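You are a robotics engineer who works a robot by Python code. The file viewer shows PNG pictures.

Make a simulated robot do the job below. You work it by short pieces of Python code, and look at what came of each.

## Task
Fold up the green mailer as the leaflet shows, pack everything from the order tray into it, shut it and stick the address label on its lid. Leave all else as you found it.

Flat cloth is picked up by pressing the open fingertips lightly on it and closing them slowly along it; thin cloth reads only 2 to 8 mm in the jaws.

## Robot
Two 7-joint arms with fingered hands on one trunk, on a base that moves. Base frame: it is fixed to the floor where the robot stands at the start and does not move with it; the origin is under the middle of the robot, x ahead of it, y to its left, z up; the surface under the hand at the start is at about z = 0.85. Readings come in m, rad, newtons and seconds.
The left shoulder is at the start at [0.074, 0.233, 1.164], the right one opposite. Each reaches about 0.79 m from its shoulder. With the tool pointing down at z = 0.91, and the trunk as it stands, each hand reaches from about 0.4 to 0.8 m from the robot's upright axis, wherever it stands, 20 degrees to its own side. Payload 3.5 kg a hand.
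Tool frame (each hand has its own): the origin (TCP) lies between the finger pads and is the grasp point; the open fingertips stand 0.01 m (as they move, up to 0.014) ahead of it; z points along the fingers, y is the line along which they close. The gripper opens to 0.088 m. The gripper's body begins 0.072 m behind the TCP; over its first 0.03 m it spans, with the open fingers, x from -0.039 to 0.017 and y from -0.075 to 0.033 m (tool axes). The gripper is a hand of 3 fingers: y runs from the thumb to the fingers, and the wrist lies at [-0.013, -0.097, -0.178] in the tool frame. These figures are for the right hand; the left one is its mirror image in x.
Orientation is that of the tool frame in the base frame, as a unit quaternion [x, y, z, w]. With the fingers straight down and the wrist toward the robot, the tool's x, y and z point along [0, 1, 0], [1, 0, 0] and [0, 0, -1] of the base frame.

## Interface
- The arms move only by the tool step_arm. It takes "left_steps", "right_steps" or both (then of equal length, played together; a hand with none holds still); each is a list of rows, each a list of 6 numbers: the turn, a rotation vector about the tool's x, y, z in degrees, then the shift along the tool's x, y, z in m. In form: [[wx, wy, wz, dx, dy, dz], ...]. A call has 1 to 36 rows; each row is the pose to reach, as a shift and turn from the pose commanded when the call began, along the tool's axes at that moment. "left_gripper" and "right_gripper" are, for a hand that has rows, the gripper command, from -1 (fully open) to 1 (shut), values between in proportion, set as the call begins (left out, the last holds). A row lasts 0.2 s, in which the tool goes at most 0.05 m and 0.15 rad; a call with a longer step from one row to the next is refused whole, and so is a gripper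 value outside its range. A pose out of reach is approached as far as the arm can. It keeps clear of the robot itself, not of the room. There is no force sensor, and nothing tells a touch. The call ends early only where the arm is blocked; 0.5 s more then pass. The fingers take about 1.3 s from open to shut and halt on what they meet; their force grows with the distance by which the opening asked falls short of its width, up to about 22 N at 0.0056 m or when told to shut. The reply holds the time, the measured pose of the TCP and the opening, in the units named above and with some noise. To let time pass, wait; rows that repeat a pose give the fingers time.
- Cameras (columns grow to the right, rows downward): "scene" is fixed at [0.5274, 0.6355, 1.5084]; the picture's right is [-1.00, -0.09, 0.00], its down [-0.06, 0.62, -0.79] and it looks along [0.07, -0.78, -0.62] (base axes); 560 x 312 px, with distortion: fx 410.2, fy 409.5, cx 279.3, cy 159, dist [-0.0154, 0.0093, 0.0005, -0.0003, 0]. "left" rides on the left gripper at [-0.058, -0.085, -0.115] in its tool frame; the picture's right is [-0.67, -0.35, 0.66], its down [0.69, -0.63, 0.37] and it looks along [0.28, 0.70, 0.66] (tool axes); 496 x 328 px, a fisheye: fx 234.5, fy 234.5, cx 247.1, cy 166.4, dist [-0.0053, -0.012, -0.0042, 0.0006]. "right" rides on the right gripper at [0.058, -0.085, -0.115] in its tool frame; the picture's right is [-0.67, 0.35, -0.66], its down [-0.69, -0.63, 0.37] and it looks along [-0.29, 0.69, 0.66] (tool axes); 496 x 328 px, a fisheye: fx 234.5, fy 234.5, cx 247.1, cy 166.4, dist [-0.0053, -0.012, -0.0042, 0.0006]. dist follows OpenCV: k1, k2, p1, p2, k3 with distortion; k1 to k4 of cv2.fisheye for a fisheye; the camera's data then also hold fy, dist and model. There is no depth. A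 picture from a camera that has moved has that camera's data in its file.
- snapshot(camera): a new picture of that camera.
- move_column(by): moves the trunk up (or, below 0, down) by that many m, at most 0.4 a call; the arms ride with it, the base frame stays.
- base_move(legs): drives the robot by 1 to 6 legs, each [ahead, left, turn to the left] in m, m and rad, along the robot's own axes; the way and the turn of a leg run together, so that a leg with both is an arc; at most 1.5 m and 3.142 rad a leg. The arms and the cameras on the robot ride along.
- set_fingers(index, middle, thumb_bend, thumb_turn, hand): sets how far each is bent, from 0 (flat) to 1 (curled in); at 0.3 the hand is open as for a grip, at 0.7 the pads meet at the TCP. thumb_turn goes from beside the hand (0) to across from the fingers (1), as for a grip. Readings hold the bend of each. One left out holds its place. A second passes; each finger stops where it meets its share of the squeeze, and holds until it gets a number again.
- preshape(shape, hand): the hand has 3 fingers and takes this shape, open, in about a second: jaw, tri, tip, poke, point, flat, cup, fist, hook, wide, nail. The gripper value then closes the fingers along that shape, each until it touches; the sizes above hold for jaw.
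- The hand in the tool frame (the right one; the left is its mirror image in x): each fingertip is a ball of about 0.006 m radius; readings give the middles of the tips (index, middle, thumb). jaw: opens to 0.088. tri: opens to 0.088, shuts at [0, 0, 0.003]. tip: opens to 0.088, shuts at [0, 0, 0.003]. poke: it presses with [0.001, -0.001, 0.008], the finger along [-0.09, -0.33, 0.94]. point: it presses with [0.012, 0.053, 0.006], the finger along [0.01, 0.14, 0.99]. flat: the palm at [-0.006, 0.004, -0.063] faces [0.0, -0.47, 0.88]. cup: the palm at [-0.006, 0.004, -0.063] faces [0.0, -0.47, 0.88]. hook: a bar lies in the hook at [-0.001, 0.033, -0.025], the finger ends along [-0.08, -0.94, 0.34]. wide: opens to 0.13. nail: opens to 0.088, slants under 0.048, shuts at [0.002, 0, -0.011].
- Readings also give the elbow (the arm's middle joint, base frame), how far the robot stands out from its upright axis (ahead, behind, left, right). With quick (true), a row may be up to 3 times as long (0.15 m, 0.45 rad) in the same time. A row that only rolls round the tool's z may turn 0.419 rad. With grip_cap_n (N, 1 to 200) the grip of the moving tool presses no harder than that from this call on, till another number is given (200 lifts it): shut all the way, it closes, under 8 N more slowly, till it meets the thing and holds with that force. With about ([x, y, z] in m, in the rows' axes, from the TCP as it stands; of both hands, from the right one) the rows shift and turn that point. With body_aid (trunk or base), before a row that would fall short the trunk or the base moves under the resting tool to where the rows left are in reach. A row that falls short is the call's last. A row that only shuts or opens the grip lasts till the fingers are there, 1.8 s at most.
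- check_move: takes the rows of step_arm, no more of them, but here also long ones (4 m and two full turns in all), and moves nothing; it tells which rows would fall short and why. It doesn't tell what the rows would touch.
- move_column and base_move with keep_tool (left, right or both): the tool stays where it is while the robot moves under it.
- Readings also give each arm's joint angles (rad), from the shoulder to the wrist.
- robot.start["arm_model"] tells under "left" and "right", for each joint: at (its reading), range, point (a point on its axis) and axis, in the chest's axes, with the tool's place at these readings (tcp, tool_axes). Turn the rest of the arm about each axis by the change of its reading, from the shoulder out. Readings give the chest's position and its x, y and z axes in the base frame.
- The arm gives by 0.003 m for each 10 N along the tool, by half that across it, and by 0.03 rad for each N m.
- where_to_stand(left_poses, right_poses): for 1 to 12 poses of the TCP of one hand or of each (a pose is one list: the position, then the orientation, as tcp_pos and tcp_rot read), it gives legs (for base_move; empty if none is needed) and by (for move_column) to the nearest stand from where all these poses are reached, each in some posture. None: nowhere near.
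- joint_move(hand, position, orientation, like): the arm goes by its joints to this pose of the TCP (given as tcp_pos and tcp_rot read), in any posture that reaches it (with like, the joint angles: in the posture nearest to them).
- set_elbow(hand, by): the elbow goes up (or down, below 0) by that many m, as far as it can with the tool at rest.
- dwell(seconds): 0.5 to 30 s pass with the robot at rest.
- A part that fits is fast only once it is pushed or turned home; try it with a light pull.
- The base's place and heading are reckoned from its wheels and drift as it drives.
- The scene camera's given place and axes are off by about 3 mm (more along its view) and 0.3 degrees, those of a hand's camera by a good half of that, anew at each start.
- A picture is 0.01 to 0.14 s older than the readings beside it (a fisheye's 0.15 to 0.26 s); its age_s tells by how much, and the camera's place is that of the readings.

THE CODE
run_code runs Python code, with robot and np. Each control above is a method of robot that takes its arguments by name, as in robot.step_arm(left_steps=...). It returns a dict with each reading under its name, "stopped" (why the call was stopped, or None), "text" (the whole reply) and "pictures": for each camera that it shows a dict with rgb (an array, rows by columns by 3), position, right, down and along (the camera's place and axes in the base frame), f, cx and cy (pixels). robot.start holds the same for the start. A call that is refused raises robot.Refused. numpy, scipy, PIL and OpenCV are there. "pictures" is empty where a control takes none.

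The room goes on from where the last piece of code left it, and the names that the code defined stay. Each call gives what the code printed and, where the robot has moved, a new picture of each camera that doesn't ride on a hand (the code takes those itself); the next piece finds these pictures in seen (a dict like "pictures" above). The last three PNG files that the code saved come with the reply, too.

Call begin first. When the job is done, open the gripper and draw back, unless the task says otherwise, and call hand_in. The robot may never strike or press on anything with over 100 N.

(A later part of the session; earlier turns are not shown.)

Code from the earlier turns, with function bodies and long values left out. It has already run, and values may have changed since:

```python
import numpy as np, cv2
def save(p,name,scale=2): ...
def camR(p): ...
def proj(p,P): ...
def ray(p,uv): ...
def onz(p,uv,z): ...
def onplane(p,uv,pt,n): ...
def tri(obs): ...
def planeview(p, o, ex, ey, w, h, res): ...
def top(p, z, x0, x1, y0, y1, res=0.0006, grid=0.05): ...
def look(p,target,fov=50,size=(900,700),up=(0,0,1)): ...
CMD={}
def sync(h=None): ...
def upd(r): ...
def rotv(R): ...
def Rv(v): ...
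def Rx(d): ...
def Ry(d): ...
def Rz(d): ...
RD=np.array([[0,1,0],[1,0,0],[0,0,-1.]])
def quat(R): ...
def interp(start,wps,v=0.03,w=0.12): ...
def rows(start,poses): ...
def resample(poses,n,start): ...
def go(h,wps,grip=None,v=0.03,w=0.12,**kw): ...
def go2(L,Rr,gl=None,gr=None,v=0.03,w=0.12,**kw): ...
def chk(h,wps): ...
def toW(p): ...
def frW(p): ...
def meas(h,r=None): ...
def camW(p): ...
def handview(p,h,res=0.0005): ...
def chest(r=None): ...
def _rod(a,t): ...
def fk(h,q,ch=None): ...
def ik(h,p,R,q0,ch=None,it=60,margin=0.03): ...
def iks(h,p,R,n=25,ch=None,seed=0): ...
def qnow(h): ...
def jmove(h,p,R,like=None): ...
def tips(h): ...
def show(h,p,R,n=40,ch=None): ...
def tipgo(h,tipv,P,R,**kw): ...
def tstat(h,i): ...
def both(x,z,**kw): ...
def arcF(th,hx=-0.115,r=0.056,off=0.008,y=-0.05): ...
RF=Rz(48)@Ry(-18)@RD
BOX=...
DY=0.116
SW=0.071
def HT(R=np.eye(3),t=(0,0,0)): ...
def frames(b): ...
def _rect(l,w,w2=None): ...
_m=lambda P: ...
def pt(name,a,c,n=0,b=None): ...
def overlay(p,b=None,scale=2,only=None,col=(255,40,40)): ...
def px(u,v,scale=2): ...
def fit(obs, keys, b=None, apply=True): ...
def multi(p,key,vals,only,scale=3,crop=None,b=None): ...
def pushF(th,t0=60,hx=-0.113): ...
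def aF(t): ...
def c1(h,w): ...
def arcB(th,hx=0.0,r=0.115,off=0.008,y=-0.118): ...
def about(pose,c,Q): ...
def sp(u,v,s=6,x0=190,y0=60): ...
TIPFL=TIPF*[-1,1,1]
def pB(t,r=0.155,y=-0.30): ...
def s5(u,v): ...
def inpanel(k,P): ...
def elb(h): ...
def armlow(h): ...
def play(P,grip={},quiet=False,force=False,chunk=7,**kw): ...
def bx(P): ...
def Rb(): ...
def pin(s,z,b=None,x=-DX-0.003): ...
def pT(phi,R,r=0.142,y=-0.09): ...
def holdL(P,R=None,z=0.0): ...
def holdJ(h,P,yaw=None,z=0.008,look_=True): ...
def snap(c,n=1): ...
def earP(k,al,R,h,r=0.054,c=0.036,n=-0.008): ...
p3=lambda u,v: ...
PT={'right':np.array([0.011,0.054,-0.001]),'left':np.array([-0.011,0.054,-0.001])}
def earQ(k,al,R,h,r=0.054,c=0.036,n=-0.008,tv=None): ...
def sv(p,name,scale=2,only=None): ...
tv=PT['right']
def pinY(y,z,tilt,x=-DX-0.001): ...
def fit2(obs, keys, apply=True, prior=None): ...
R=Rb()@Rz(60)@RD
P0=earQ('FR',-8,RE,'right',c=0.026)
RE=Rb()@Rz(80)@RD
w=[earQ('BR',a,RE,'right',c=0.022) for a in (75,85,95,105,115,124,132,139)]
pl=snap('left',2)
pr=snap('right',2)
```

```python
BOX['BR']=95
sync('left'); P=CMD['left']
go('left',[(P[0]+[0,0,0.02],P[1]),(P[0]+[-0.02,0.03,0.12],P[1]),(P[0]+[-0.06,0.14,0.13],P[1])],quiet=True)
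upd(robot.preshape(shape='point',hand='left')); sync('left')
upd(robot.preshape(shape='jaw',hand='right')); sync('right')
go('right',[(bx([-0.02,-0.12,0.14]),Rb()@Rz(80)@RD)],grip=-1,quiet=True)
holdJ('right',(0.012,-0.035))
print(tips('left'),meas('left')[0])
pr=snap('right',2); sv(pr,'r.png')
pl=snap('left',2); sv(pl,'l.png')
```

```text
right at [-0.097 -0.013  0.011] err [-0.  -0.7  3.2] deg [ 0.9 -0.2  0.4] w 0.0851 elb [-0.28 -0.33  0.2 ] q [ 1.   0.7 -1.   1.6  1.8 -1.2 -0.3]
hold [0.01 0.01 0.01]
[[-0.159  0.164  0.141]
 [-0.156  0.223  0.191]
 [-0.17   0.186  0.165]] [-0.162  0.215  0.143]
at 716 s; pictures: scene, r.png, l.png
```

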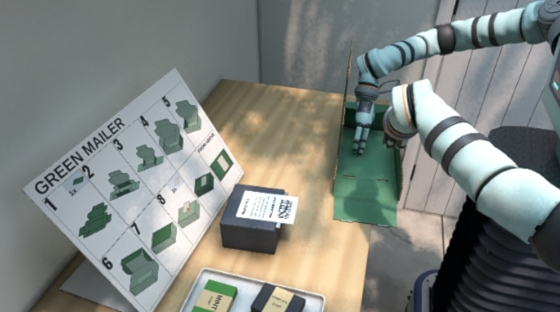

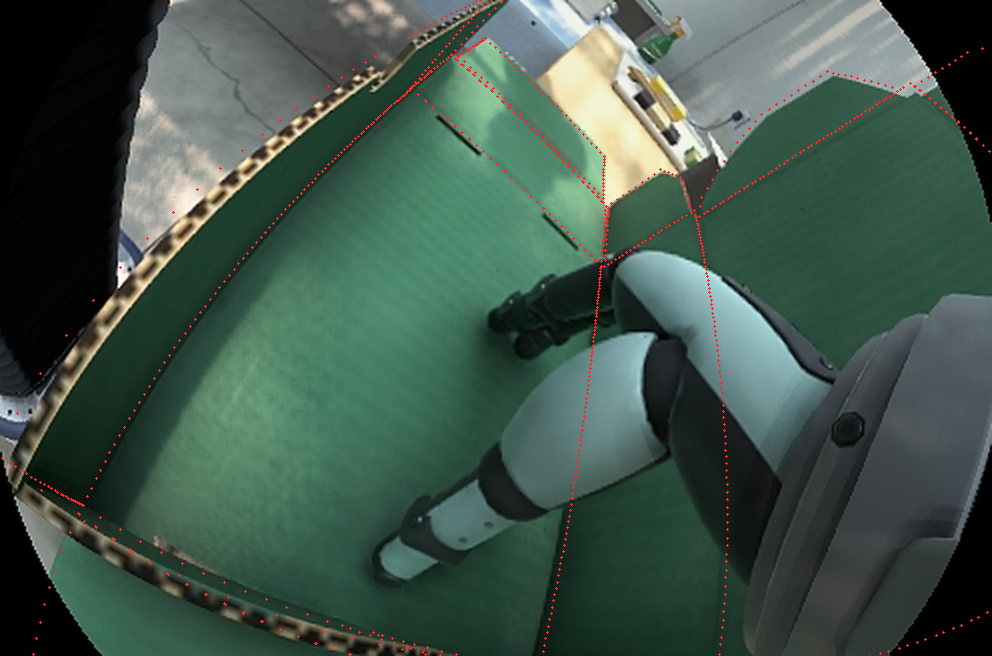

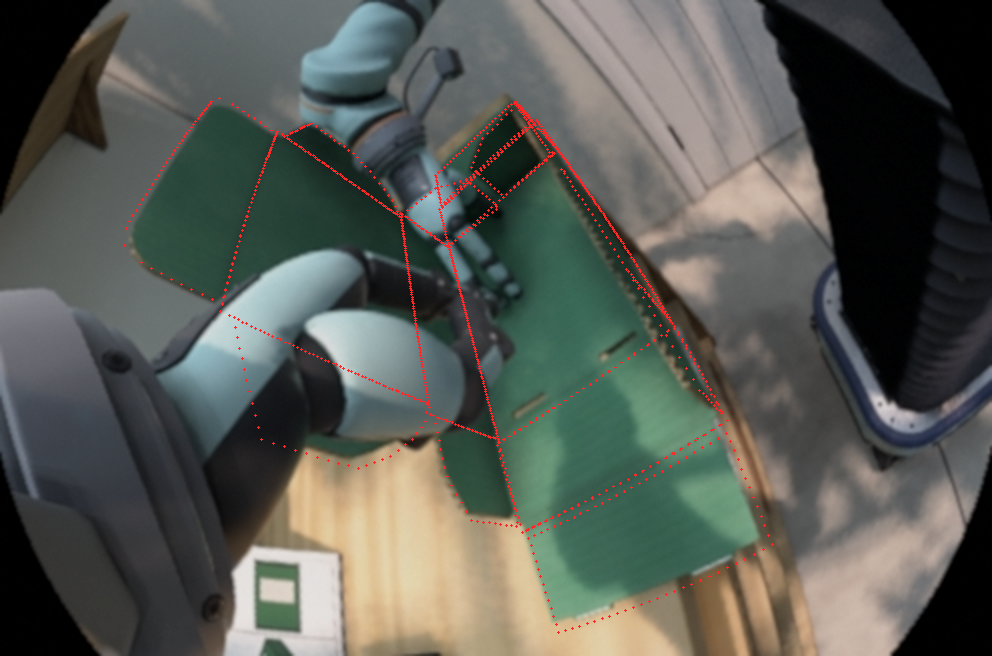

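```python
BOX['F']=89
RE=Rb()@Rz(-75)@RD
P0=earQ('FL',-10,RE,'left',c=0.026)
w=[(P0[0]+[0,0,0.075],RE),P0]
print(c1('left',w+[earQ('FL',a,RE,'left',c=0.024) for a in range(0,141,20)]))
go('left',w,quiet=True)
go('left',[earQ('FL',a,RE,'left',c=0.026) for a in range(0,71,10)],v=0.012)
pr=snap('right',2); save(multi(pr,'FL',[60,70,80],['FL','F'],scale=2),'r.png',1)
```

```text
every row is in reach
left at [-0.161  0.211  0.026] err [-0.4 -1.2 -0.9] deg [-0.4 -0.2 -0.2] w 0.0805 elb [-0.37  0.53  0.25] q [ 0.8  1.2 -0.9  2.   1.7 -1.  -0.1]
at 722 s; pictures: scene, r.png
```

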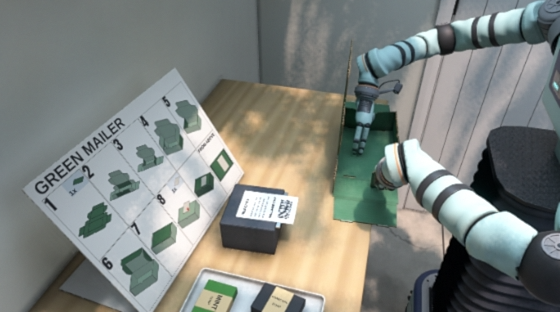

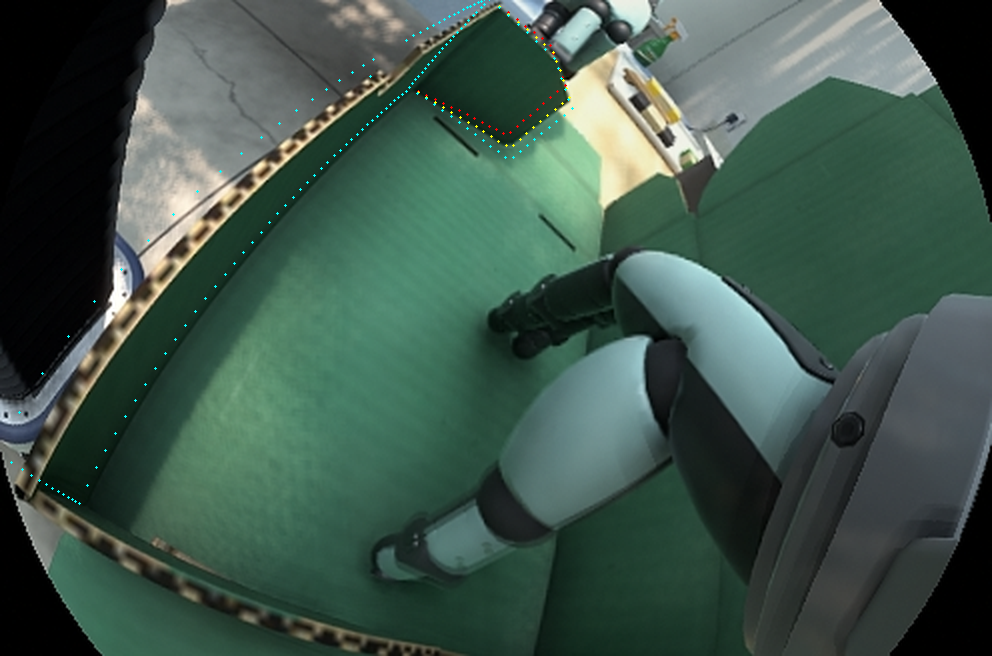

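```python
go('left',[earQ('FL',a,RE,'left',c=0.022) for a in (80,90,100,110,120,129,138)],v=0.01)
upd(robot.dwell(seconds=0.5))
pr=snap('right',2); save(multi(pr,'FL',[125,135,145],['FL','F'],scale=2),'r.png',1)
go('left',[earQ('FL',a,RE,'left',c=0.026) for a in (120,105,90,75)],v=0.02,quiet=True)
pr=snap('right',2); save(multi(pr,'FL',[85,95,105],['FL','F'],scale=2),'r2.png',1)
```

```text
left at [-0.162  0.153  0.021] err [-0.8  1.1 -2.1] deg [-0.4 -0.2 -0. ] w 0.0805 elb [-0.34  0.49  0.22] q [ 0.9  1.  -1.   2.   1.5 -1.   0.2]
at 727 s; pictures: scene, r.png, r2.png
```

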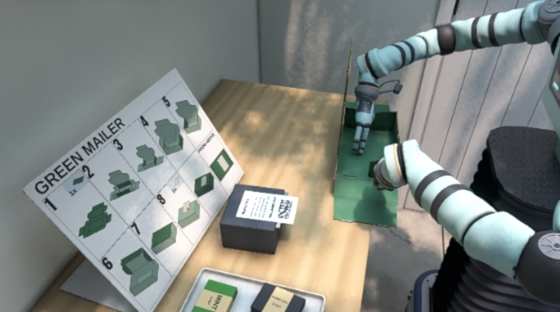

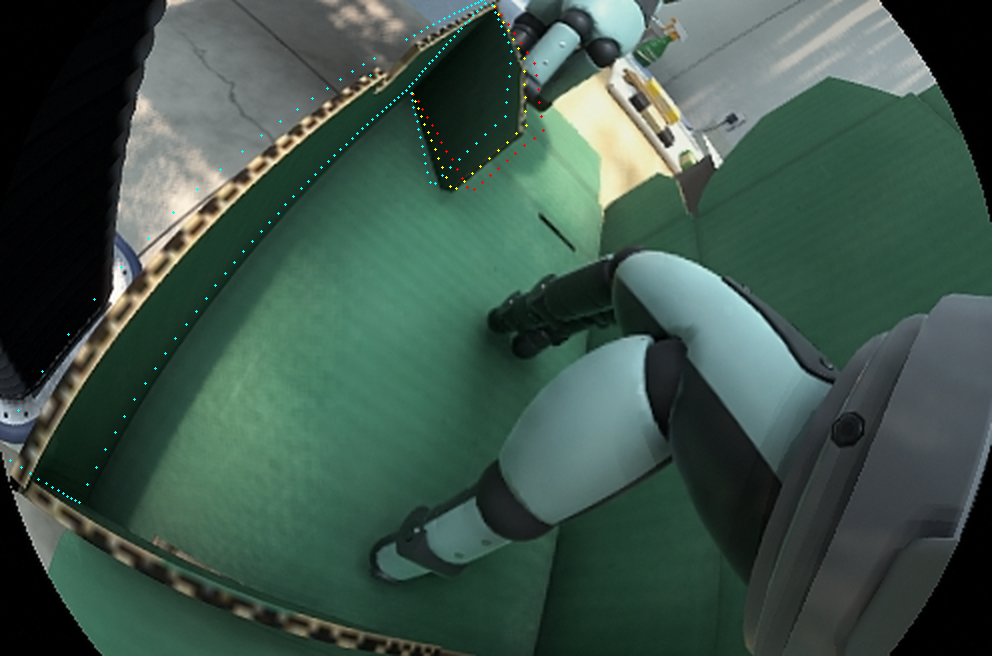

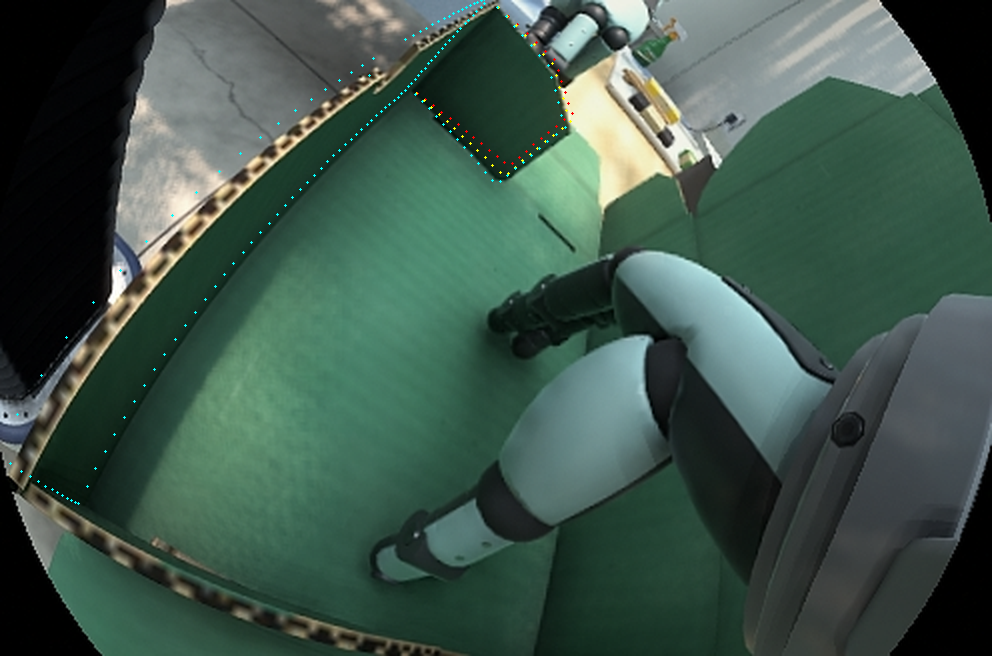

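```python
BOX['FL']=100
tl=PT['left']
RE=Rb()@Rz(-78)@RD
w=[(bx([-0.02,0.17,0.03])-RE@tl,RE),(bx([0.03,0.203,0.03])-RE@tl,RE),(bx([0.094,0.203,0.03])-RE@tl,RE),earQ('BL',-10,RE,'left',c=0.026)]
print(c1('left',w))
go('left',w,v=0.02)
pl=snap('left',2); sv(pl,'l.png')
go('left',[earQ('BL',a,Rb()@Rz(-78+max(0,a-30)*0.3)@RD,'left',c=0.024) for a in range(0,71,10)],v=0.012)
pr=snap('right',2); save(multi(pr,'BL',[60,70,80],['BL','B'],scale=2),'r.png',1)
```

```text
every row is in reach
left at [-0.042  0.248  0.023] err [-1.3 -1.3 -3.8] deg [-0.2 -0.2  0.2] w 0.0806 elb [-0.31  0.48  0.24] q [ 1.   1.  -0.9  1.4  2.1 -1.2 -0.5]
left at [-0.115  0.215  0.02 ] err [-0.8 -0.7 -1.6] deg [-0.1  0.1 -0. ] w 0.0806 elb [-0.35  0.51  0.24] q [ 0.9  1.1 -1.   1.9  1.6 -1.   0. ]
at 733 s; pictures: scene, l.png, r.png
```

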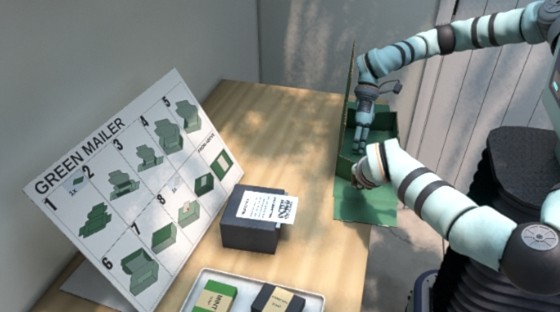

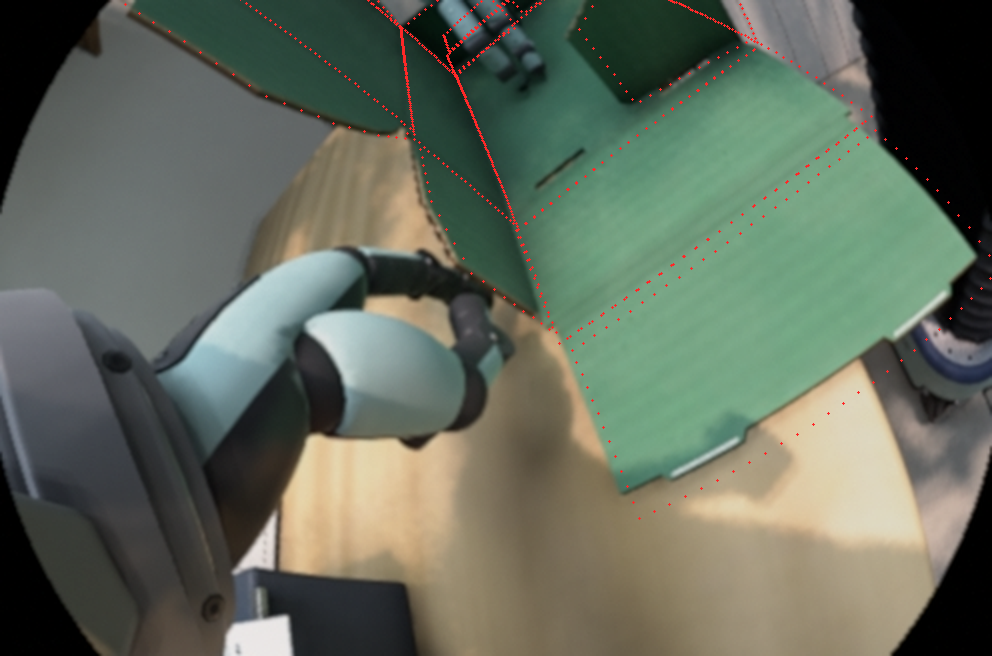

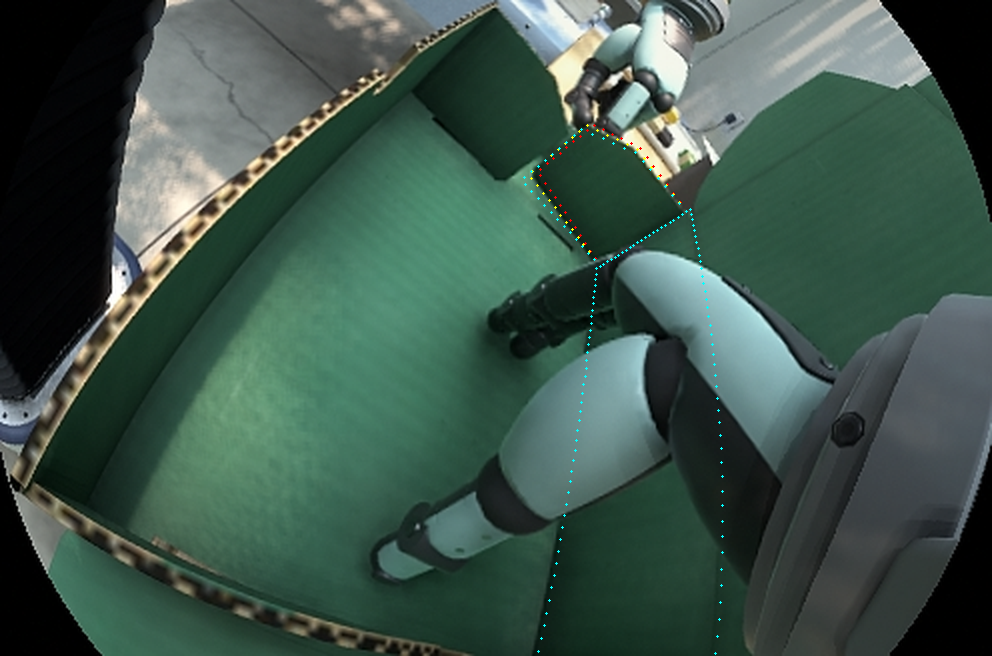

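```python
RE=Rb()@Rz(-65)@RD
go('left',[earQ('BL',a,RE,'left',c=0.022) for a in (80,90,100,110,120,130,139)],v=0.01)
upd(robot.dwell(seconds=0.5))
pr=snap('right',2); save(multi(pr,'BL',[125,135,145],['BL','B'],scale=2),'r.png',1)
go('left',[earQ('BL',a,RE,'left',c=0.026) for a in (120,105,90,75)],v=0.02,quiet=True)
pr=snap('right',2); save(multi(pr,'BL',[85,95,105],['BL','B'],scale=2),'r2.png',1)
go('left',[(bx([0.0,0.17,0.03])-RE@tl,RE),(bx([-0.04,0.17,0.12])-RE@tl,RE)],quiet=True)
BOX['BL']=97
pl=snap('left',2); sv(pl,'l.png')
```

```text
left at [-0.106  0.154  0.018] err [-2.6 -0.7 -1.9] deg [-0.2  0.2 -0.2] w 0.0 elb [-0.31  0.48  0.22] q [ 1.   1.  -1.   1.8  1.5 -1.   0.2]
at 740 s; pictures: scene, r.png, r2.png, l.png
```

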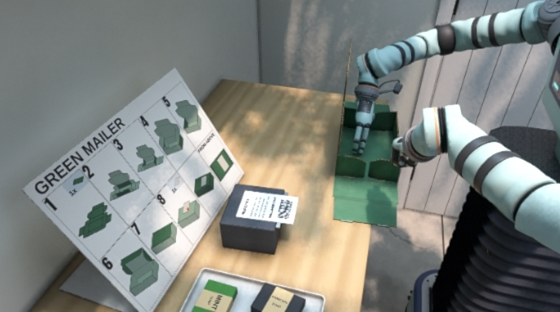

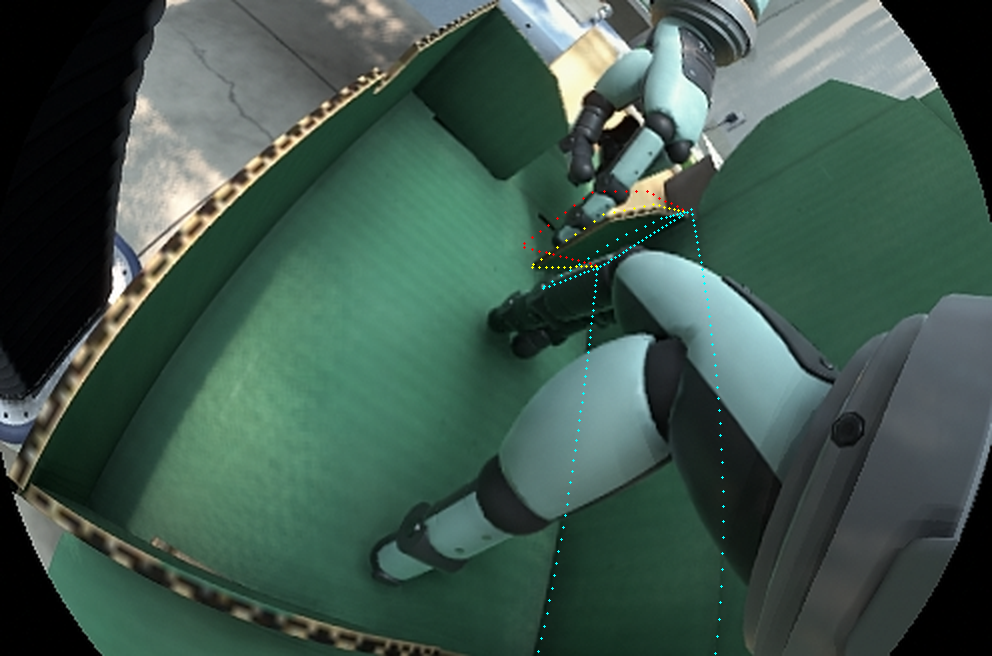

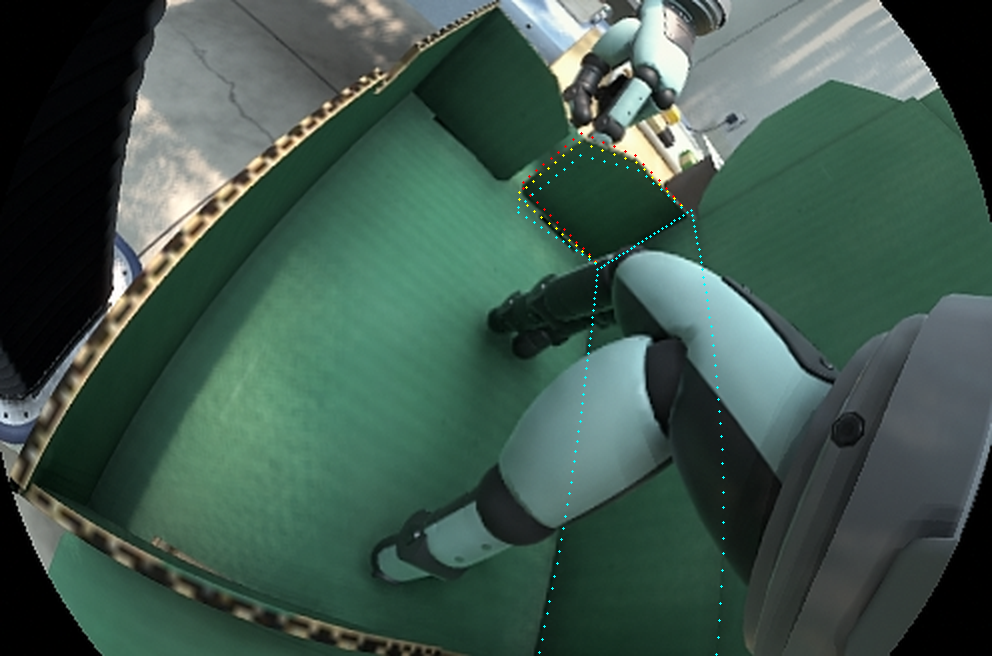

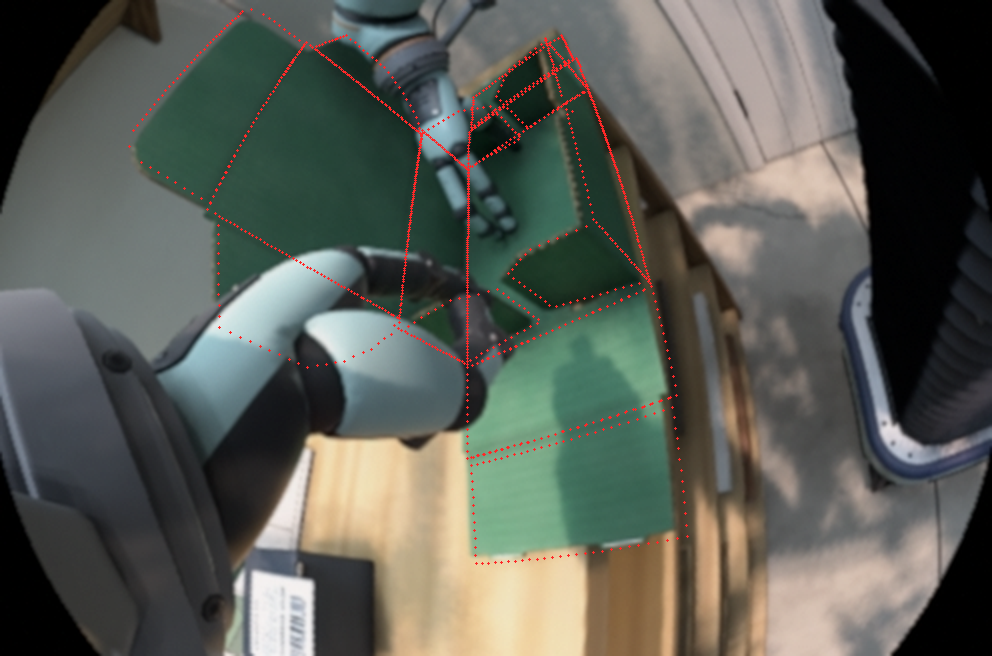

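```python
RB_=Rb()@Ry(-12)@Rz(-45)@RD
def Bq(ang,y=0.07,h=0.056,R=None):
    bb=dict(BOX); bb['B']=ang; R=RB_ if R is None else R
    return (pt('B',h,y,0.0075,bb)-R@tl,R)
w=[(bx([0.02,0.075,0.10])-RB_@tl,RB_),(bx([0.04,0.07,0.058])-RB_@tl,RB_),Bq(100),Bq(80)]
print(c1('left',w))
pr0=snap('right',2)
go('left',w[:3],quiet=True)
go('left',w[3:],v=0.005)
pr=snap('right',2); save(multi(pr,'B',[76,80,84],['B','L','WL'],scale=2),'r.png',1)
go('left',[Bq(102)],v=0.005,quiet=True); upd(robot.dwell(seconds=1))
pr=snap('right',2); save(multi(pr,'B',[86,89,92],['B','L','WL'],scale=2),'r2.png',1)
ps=snap('scene',2); save(multi(ps,'B',[86,89,92],['L','T'],scale=3,crop=(290,20,430,240)),'s.png',1)
```

```text
every row is in reach
left at [-0.075  0.141  0.049] err [-0.8 -0.2 -1.5] deg [-0.4  0.2  0.1] w 0.0 elb [-0.31  0.47  0.21] q [ 1.   0.9 -1.   2.   0.9 -1.2  0.9]
at 746 s; pictures: scene, r.png, r2.png, s.png
```

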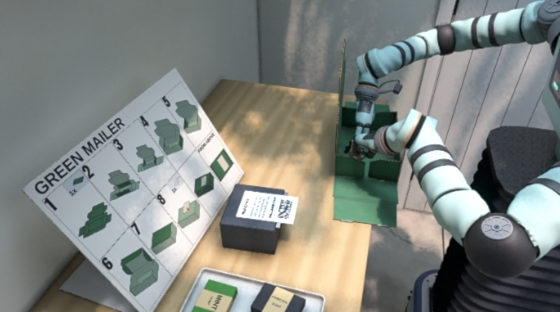

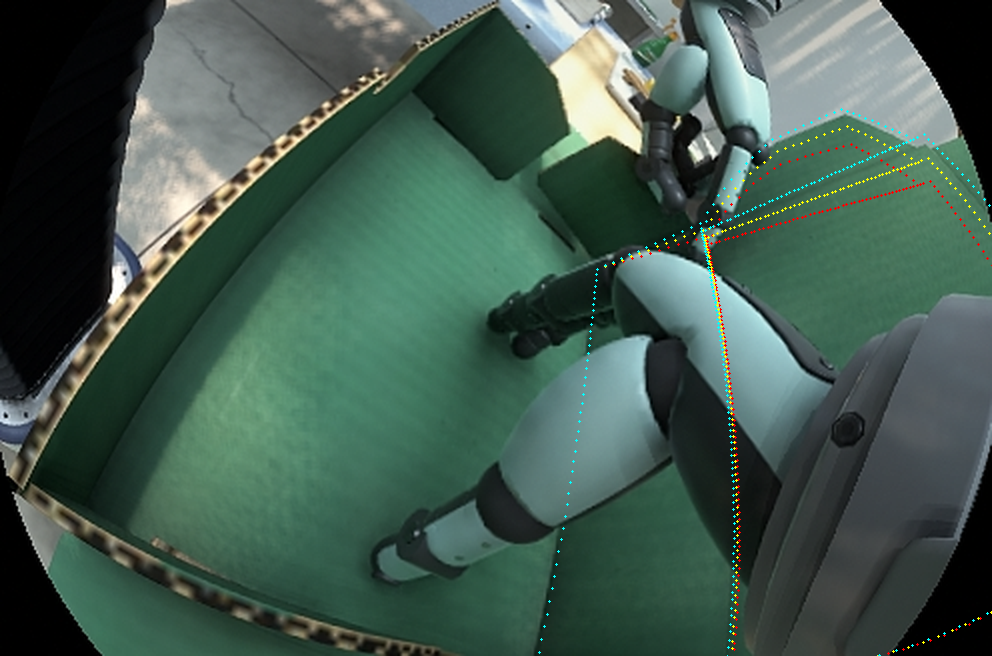

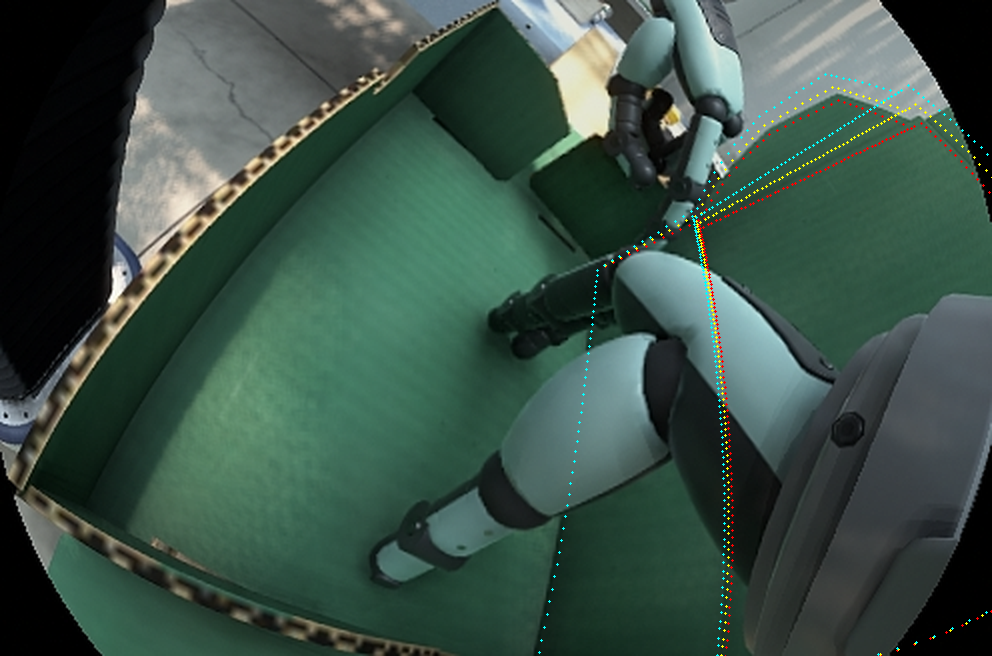

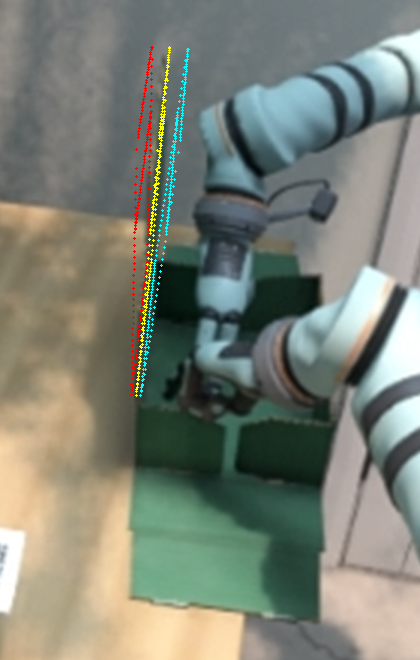

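```python
BOX['B']=88; BOX['x']+=0.001
go('left',[(bx([0.04,0.075,0.06])-RB_@tl,RB_),(bx([0.01,0.08,0.12])-RB_@tl,RB_),(bx([-0.09,0.24,0.13])-RB_@tl,RB_)],quiet=True)
upd(robot.preshape(shape='flat',hand='left')); sync('left')
def RF(yaw,tilt): return Rb()@Rz(yaw)@Ry(-tilt)@RD
def TP(P,R,tv): return (bx(P)-R@tv,R)
R=RF(-60,12)
w=[TP([-0.10,0.29,0.06],R,TIPFL),TP([-0.10,0.29,-0.02],R,TIPFL),TP([-0.056,0.225,-0.02],R,TIPFL)]
print(c1('left',w))
go('left',w[:1])
pl=snap('left',2); sv(pl,'l.png')
print(tips('left'))
```

```text
Traceback (most recent call last):
  File "code122", line 2, in <module>
    go('left',[(bx([0.04,0.075,0.06])-RB_@tl,RB_),(bx([0.01,0.08,0.12])-RB_@tl,RB_),(bx([-0.09,0.24,0.13])-RB_@tl,RB_)],quiet=True)
    ~~^^^^^^^^^^^^^^^^^^^^^^^^^^^^^^^^^^^^^^^^^^^^^^^^^^^^^^^^^^^^^^^^^^^^^^^^^^^^^^^^^^^^^^^^^^^^^^^^^^^^^^^^^^^^^^^^^^^^^^^^^^^^^
  File "code62", line 16, in play
    if 'every row is in reach' not in t or 'short' in t: raise RuntimeError('CHECK: '+t.split('\n')[0])
                                                         ^^^^^^^^^^^^^^^^^^^^^^^^^^^^^^^^^^^^^^^^^^^^^^
RuntimeError: CHECK: left hand would fall short: row 8, 9, 10, 11 (row 8: joint 4 at its end (1 is at the shoulder); short by 0.021 m and 0.0 rad; the last pose is in reach with the trunk moved by 0.05 m; with body_aid the robot looks for a place from which the rows are in reach)
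at 746 s; pictures: scene
```

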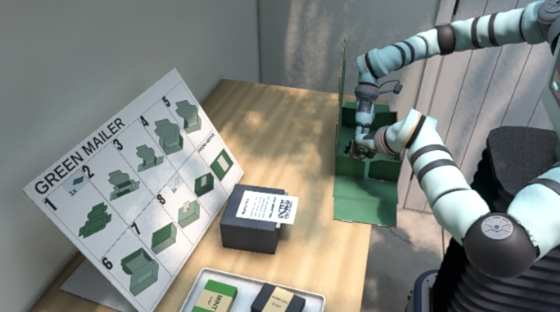

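```python
R1=Rb()@Rz(-78)@RD
go('left',[(bx([0.04,0.075,0.06])-RB_@tl,RB_),(bx([0.01,0.08,0.11])-RB_@tl,RB_),(bx([-0.05,0.22,0.11])-R1@tl,R1)],quiet=True)
upd(robot.preshape(shape='flat',hand='left')); sync('left')
def RF(yaw,tilt): return Rb()@Rz(yaw)@Ry(-tilt)@RD
def TP(P,R,tv): return (bx(P)-R@tv,R)
for yaw in (-60,-70,-78):
    R=RF(yaw,12)
    w=[TP([-0.085,0.29,0.06],R,TIPFL),TP([-0.085,0.29,-0.02],R,TIPFL),TP([-0.056,0.225,-0.02],R,TIPFL),TP([-0.05,0.225,0.04],R,TIPFL)]
    print(yaw,c1('left',w))
pl=snap('left',2); sv(pl,'l.png')
print(tips('left'))
```

```text
-60 every row is in reach
-70 every row is in reach
-78 every row is in reach
[[-0.173  0.211  0.128]
 [-0.154  0.214  0.117]
 [-0.207  0.235  0.148]]
at 750 s; pictures: scene, l.png
```

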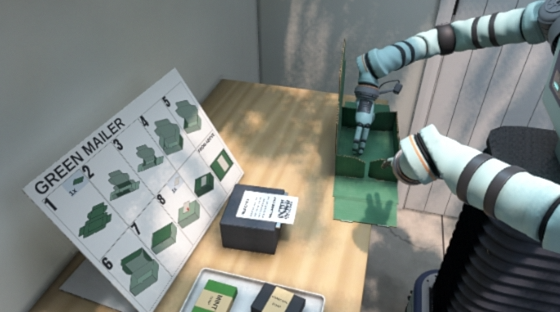

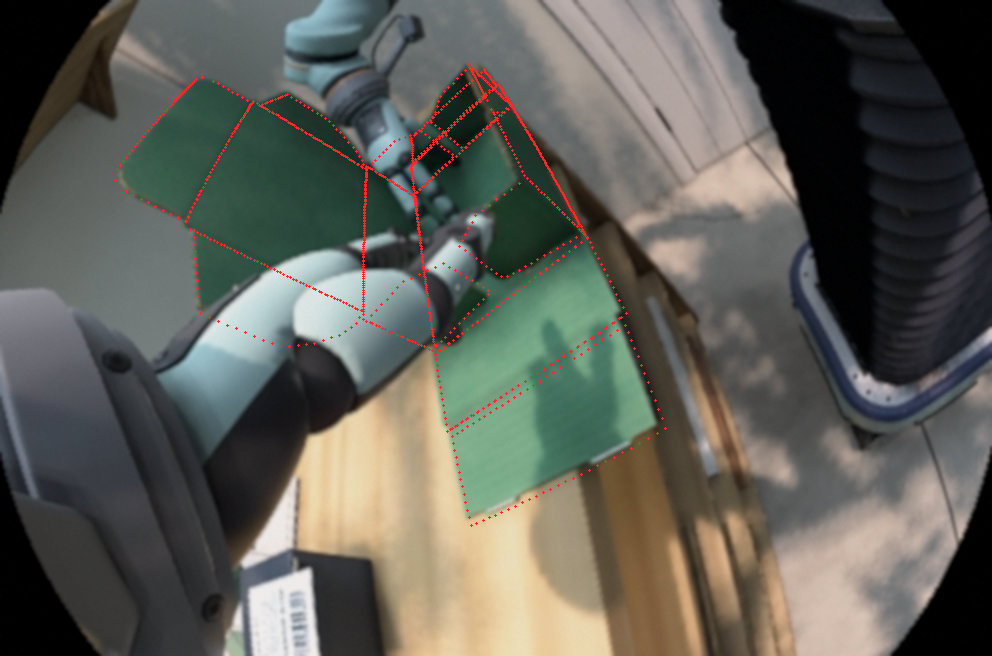

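```python
R=RF(-72,12)
w=[TP([-0.078,0.295,0.06],R,TIPFL),TP([-0.078,0.295,-0.022],R,TIPFL),TP([-0.054,0.23,-0.022],R,TIPFL)]
go('left',w,v=0.025)
print(tips('left'))
go('left',[TP([-0.054,0.23,0.02],R,TIPFL),TP([-0.045,0.228,0.035],R,TIPFL)],v=0.012)
BOX['SL']=22
pl=snap('left',2); sv(pl,'l.png')
pr=snap('right',2); sv(pr,'r.png')
```

```text
left at [-0.226  0.326 -0.056] err [ 0.2  6.1 -0.9] deg [ 0.2 -0.1 -0.3] w 0.0 elb [-0.49  0.57  0.24] q [ 0.2  1.4 -0.7  1.9  2.2 -0.6 -1.1]
[[-0.205  0.253 -0.019]
 [-0.185  0.253 -0.022]
 [-0.243  0.277 -0.008]]
left at [-0.216  0.321  0.002] err [ 0.9  2.3 -0.1] deg [ 0.3 -0.2 -0.4] w 0.0 elb [-0.48  0.58  0.28] q [ 0.3  1.5 -0.6  2.   2.2 -0.6 -1. ]
at 756 s; pictures: scene, l.png, r.png
```

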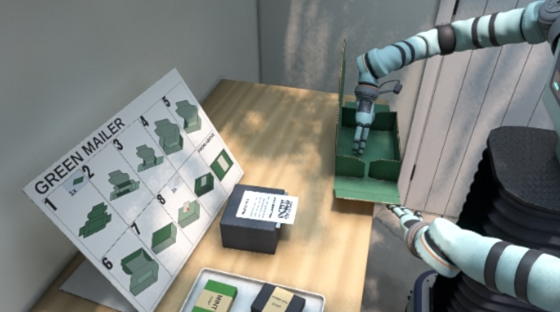

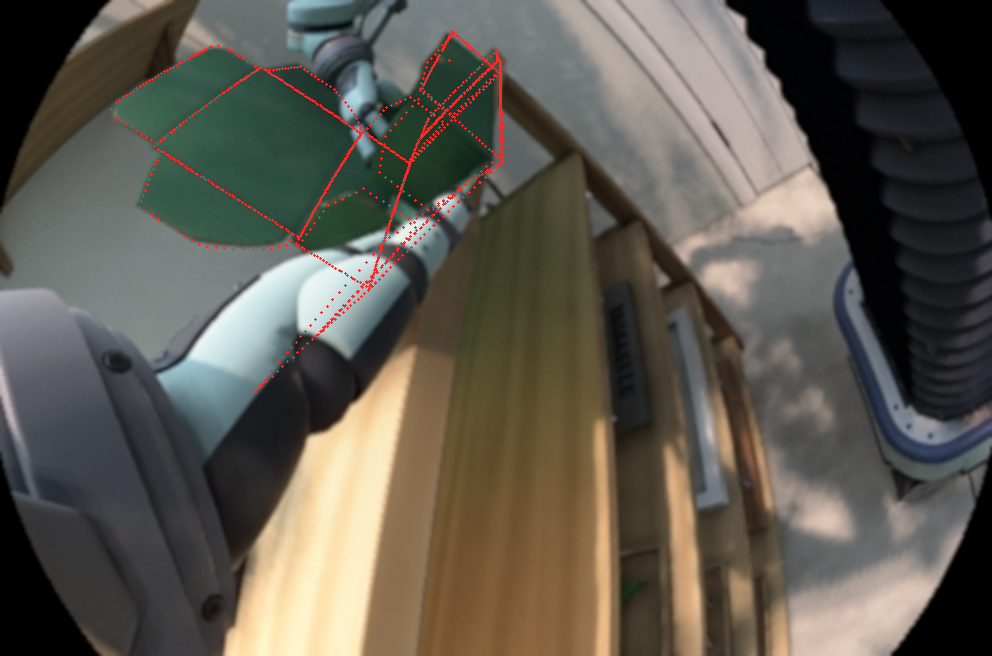

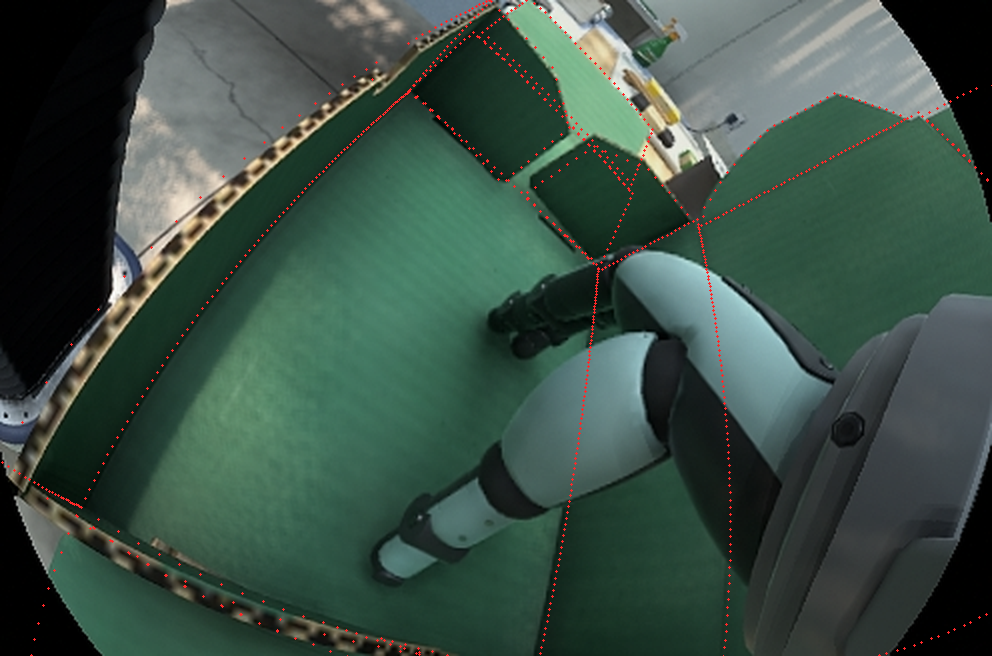

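```python
def sideP(s,th,r=0.118,x=-0.005,off=0.008):
    t=np.radians(th); return np.array([x,s*(DY+r*np.cos(t)+off*np.sin(t)),r*np.sin(t)-off*np.cos(t)])
w=[TP(sideP(1,30,x=-0.035),RF(-76,10),TIPFL),TP(sideP(1,40,x=-0.02),RF(-82,8),TIPFL)]+[TP(sideP(1,a),RF(-86,5),TIPFL) for a in (50,60,70,80)]
print(c1('left',w))
go('left',w,v=0.015)
BOX['SL']=76;BOX['PL']=4;BOX['IL']=4
pl=snap('left',2); sv(pl,'l.png')
pr=snap('right',2); sv(pr,'r.png')
```

```text
every row is in reach
left at [-0.151  0.251  0.092] err [ 0.6  1.  -0.3] deg [ 0.4  0.  -0.3] w 0.0 elb [-0.38  0.55  0.28] q [ 0.9  1.3 -0.8  1.9  2.2 -1.1 -0.5]
at 759 s; pictures: scene, l.png, r.png
```

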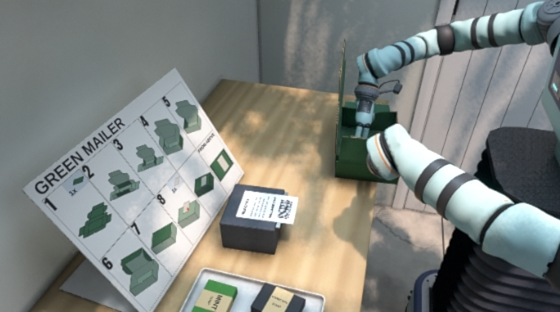

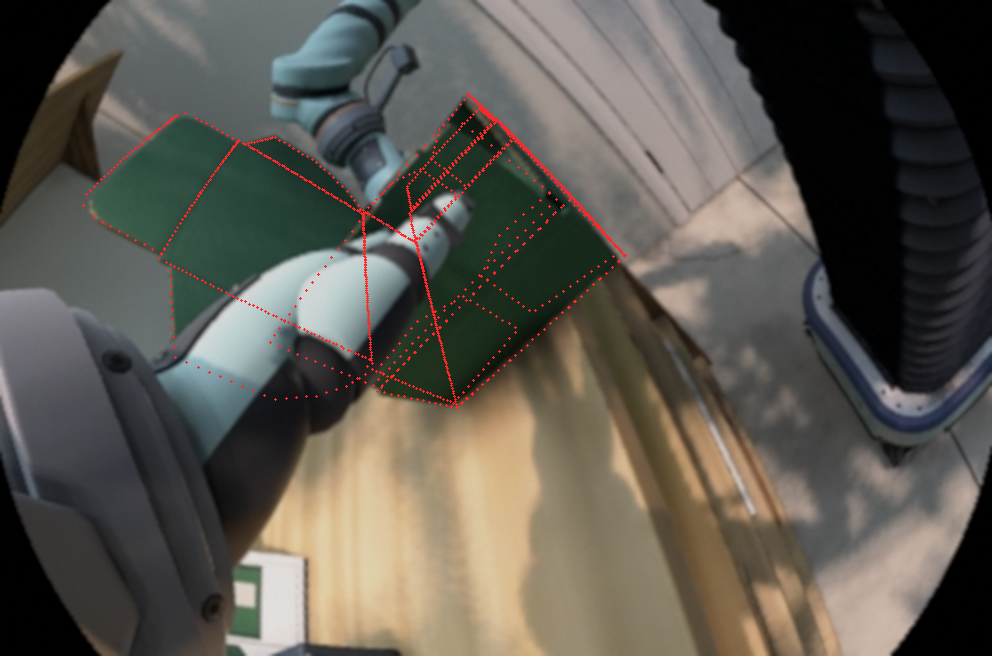

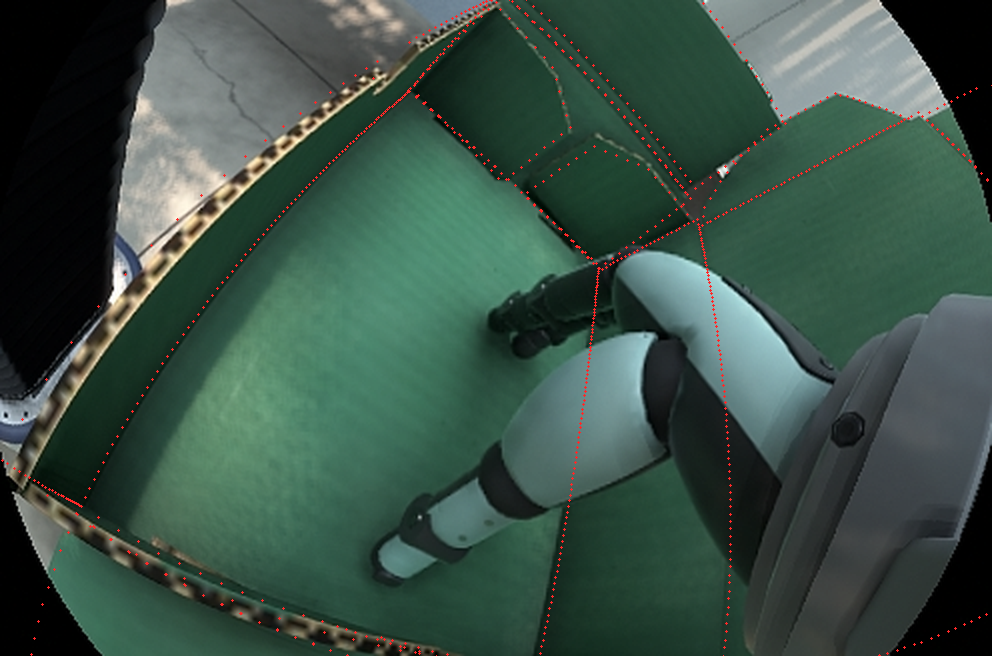

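```python
def overP(s,psi,r=0.05,x=-0.005,off=0.008):
    t=np.radians(psi); u0=0.006*np.sin(t/2); z0=SW+0.006*np.cos(t/2)
    u=u0+r*np.sin(t)-off*np.cos(t); z=z0+r*np.cos(t)+off*np.sin(t)
    return np.array([x,s*(DY-u),z])
w=[TP(overP(1,a,r=0.046),RF(-88,5-a*0.2),TIPFL) for a in (0,15,30,45,60,75,90)]
print(c1('left',w))
go('left',w,v=0.012)
BOX['SL']=90;BOX['PL']=45;BOX['IL']=45
pl=snap('left',2); sv(pl,'l.png')
pr=snap('right',2); sv(pr,'r.png')
```

```text
every row is in reach
left at [-0.142  0.176  0.089] err [0.2 0.7 0.6] deg [-0.1 -0.3 -0.3] w 0.0 elb [-0.29  0.48  0.3 ] q [ 1.2  1.  -1.1  1.9  2.  -1.4  0. ]
at 762 s; pictures: scene, l.png, r.png
```

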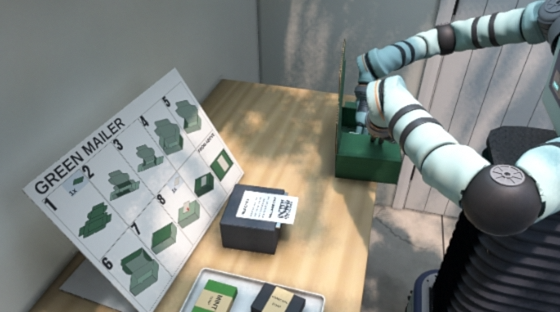

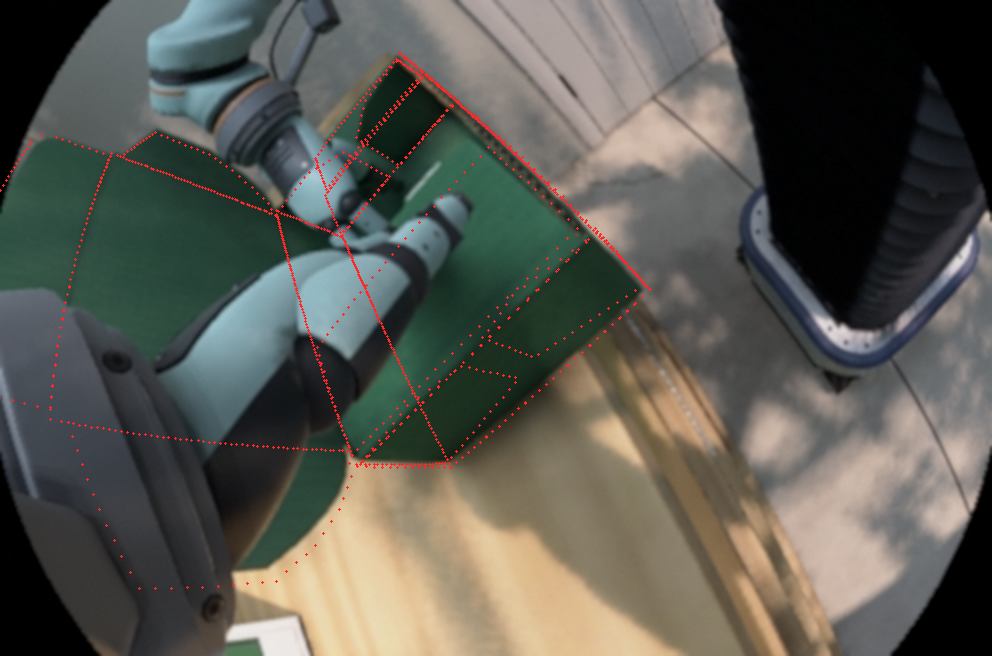

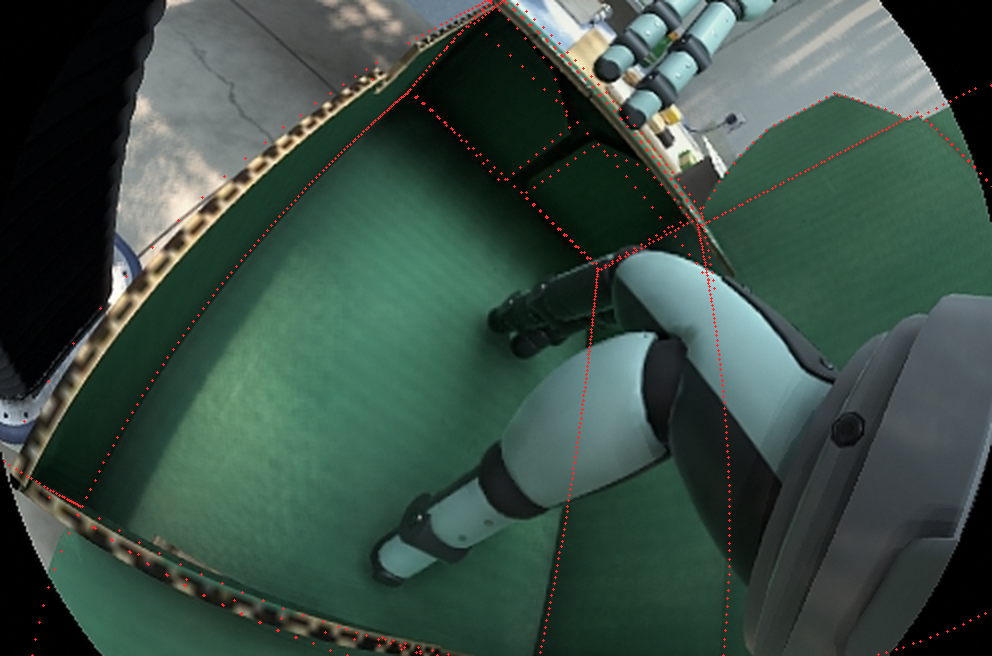

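```python
w=[TP(overP(1,a,r=0.046),RF(-88,5-a*0.2),TIPFL) for a in (75,60,45,30,15,0)]+[TP(sideP(1,a),RF(-86,5),TIPFL) for a in (80,70,60,50,40)]
go('left',w,v=0.02,quiet=True)
go('left',[TP([-0.02,0.25,0.09],RF(-80,5),TIPFL),TP([-0.03,0.24,0.15],RF(-80,0),TIPFL)],quiet=True)
upd(robot.preshape(shape='jaw',hand='left')); sync('left')
BOX['SL']=48;BOX['PL']=5;BOX['IL']=5
pl=snap('left',2); sv(pl,'l.png')
pr=snap('right',2); sv(pr,'r.png')
ps=snap('scene',2)
```

```text
at 769 s; pictures: scene, l.png, r.png
```

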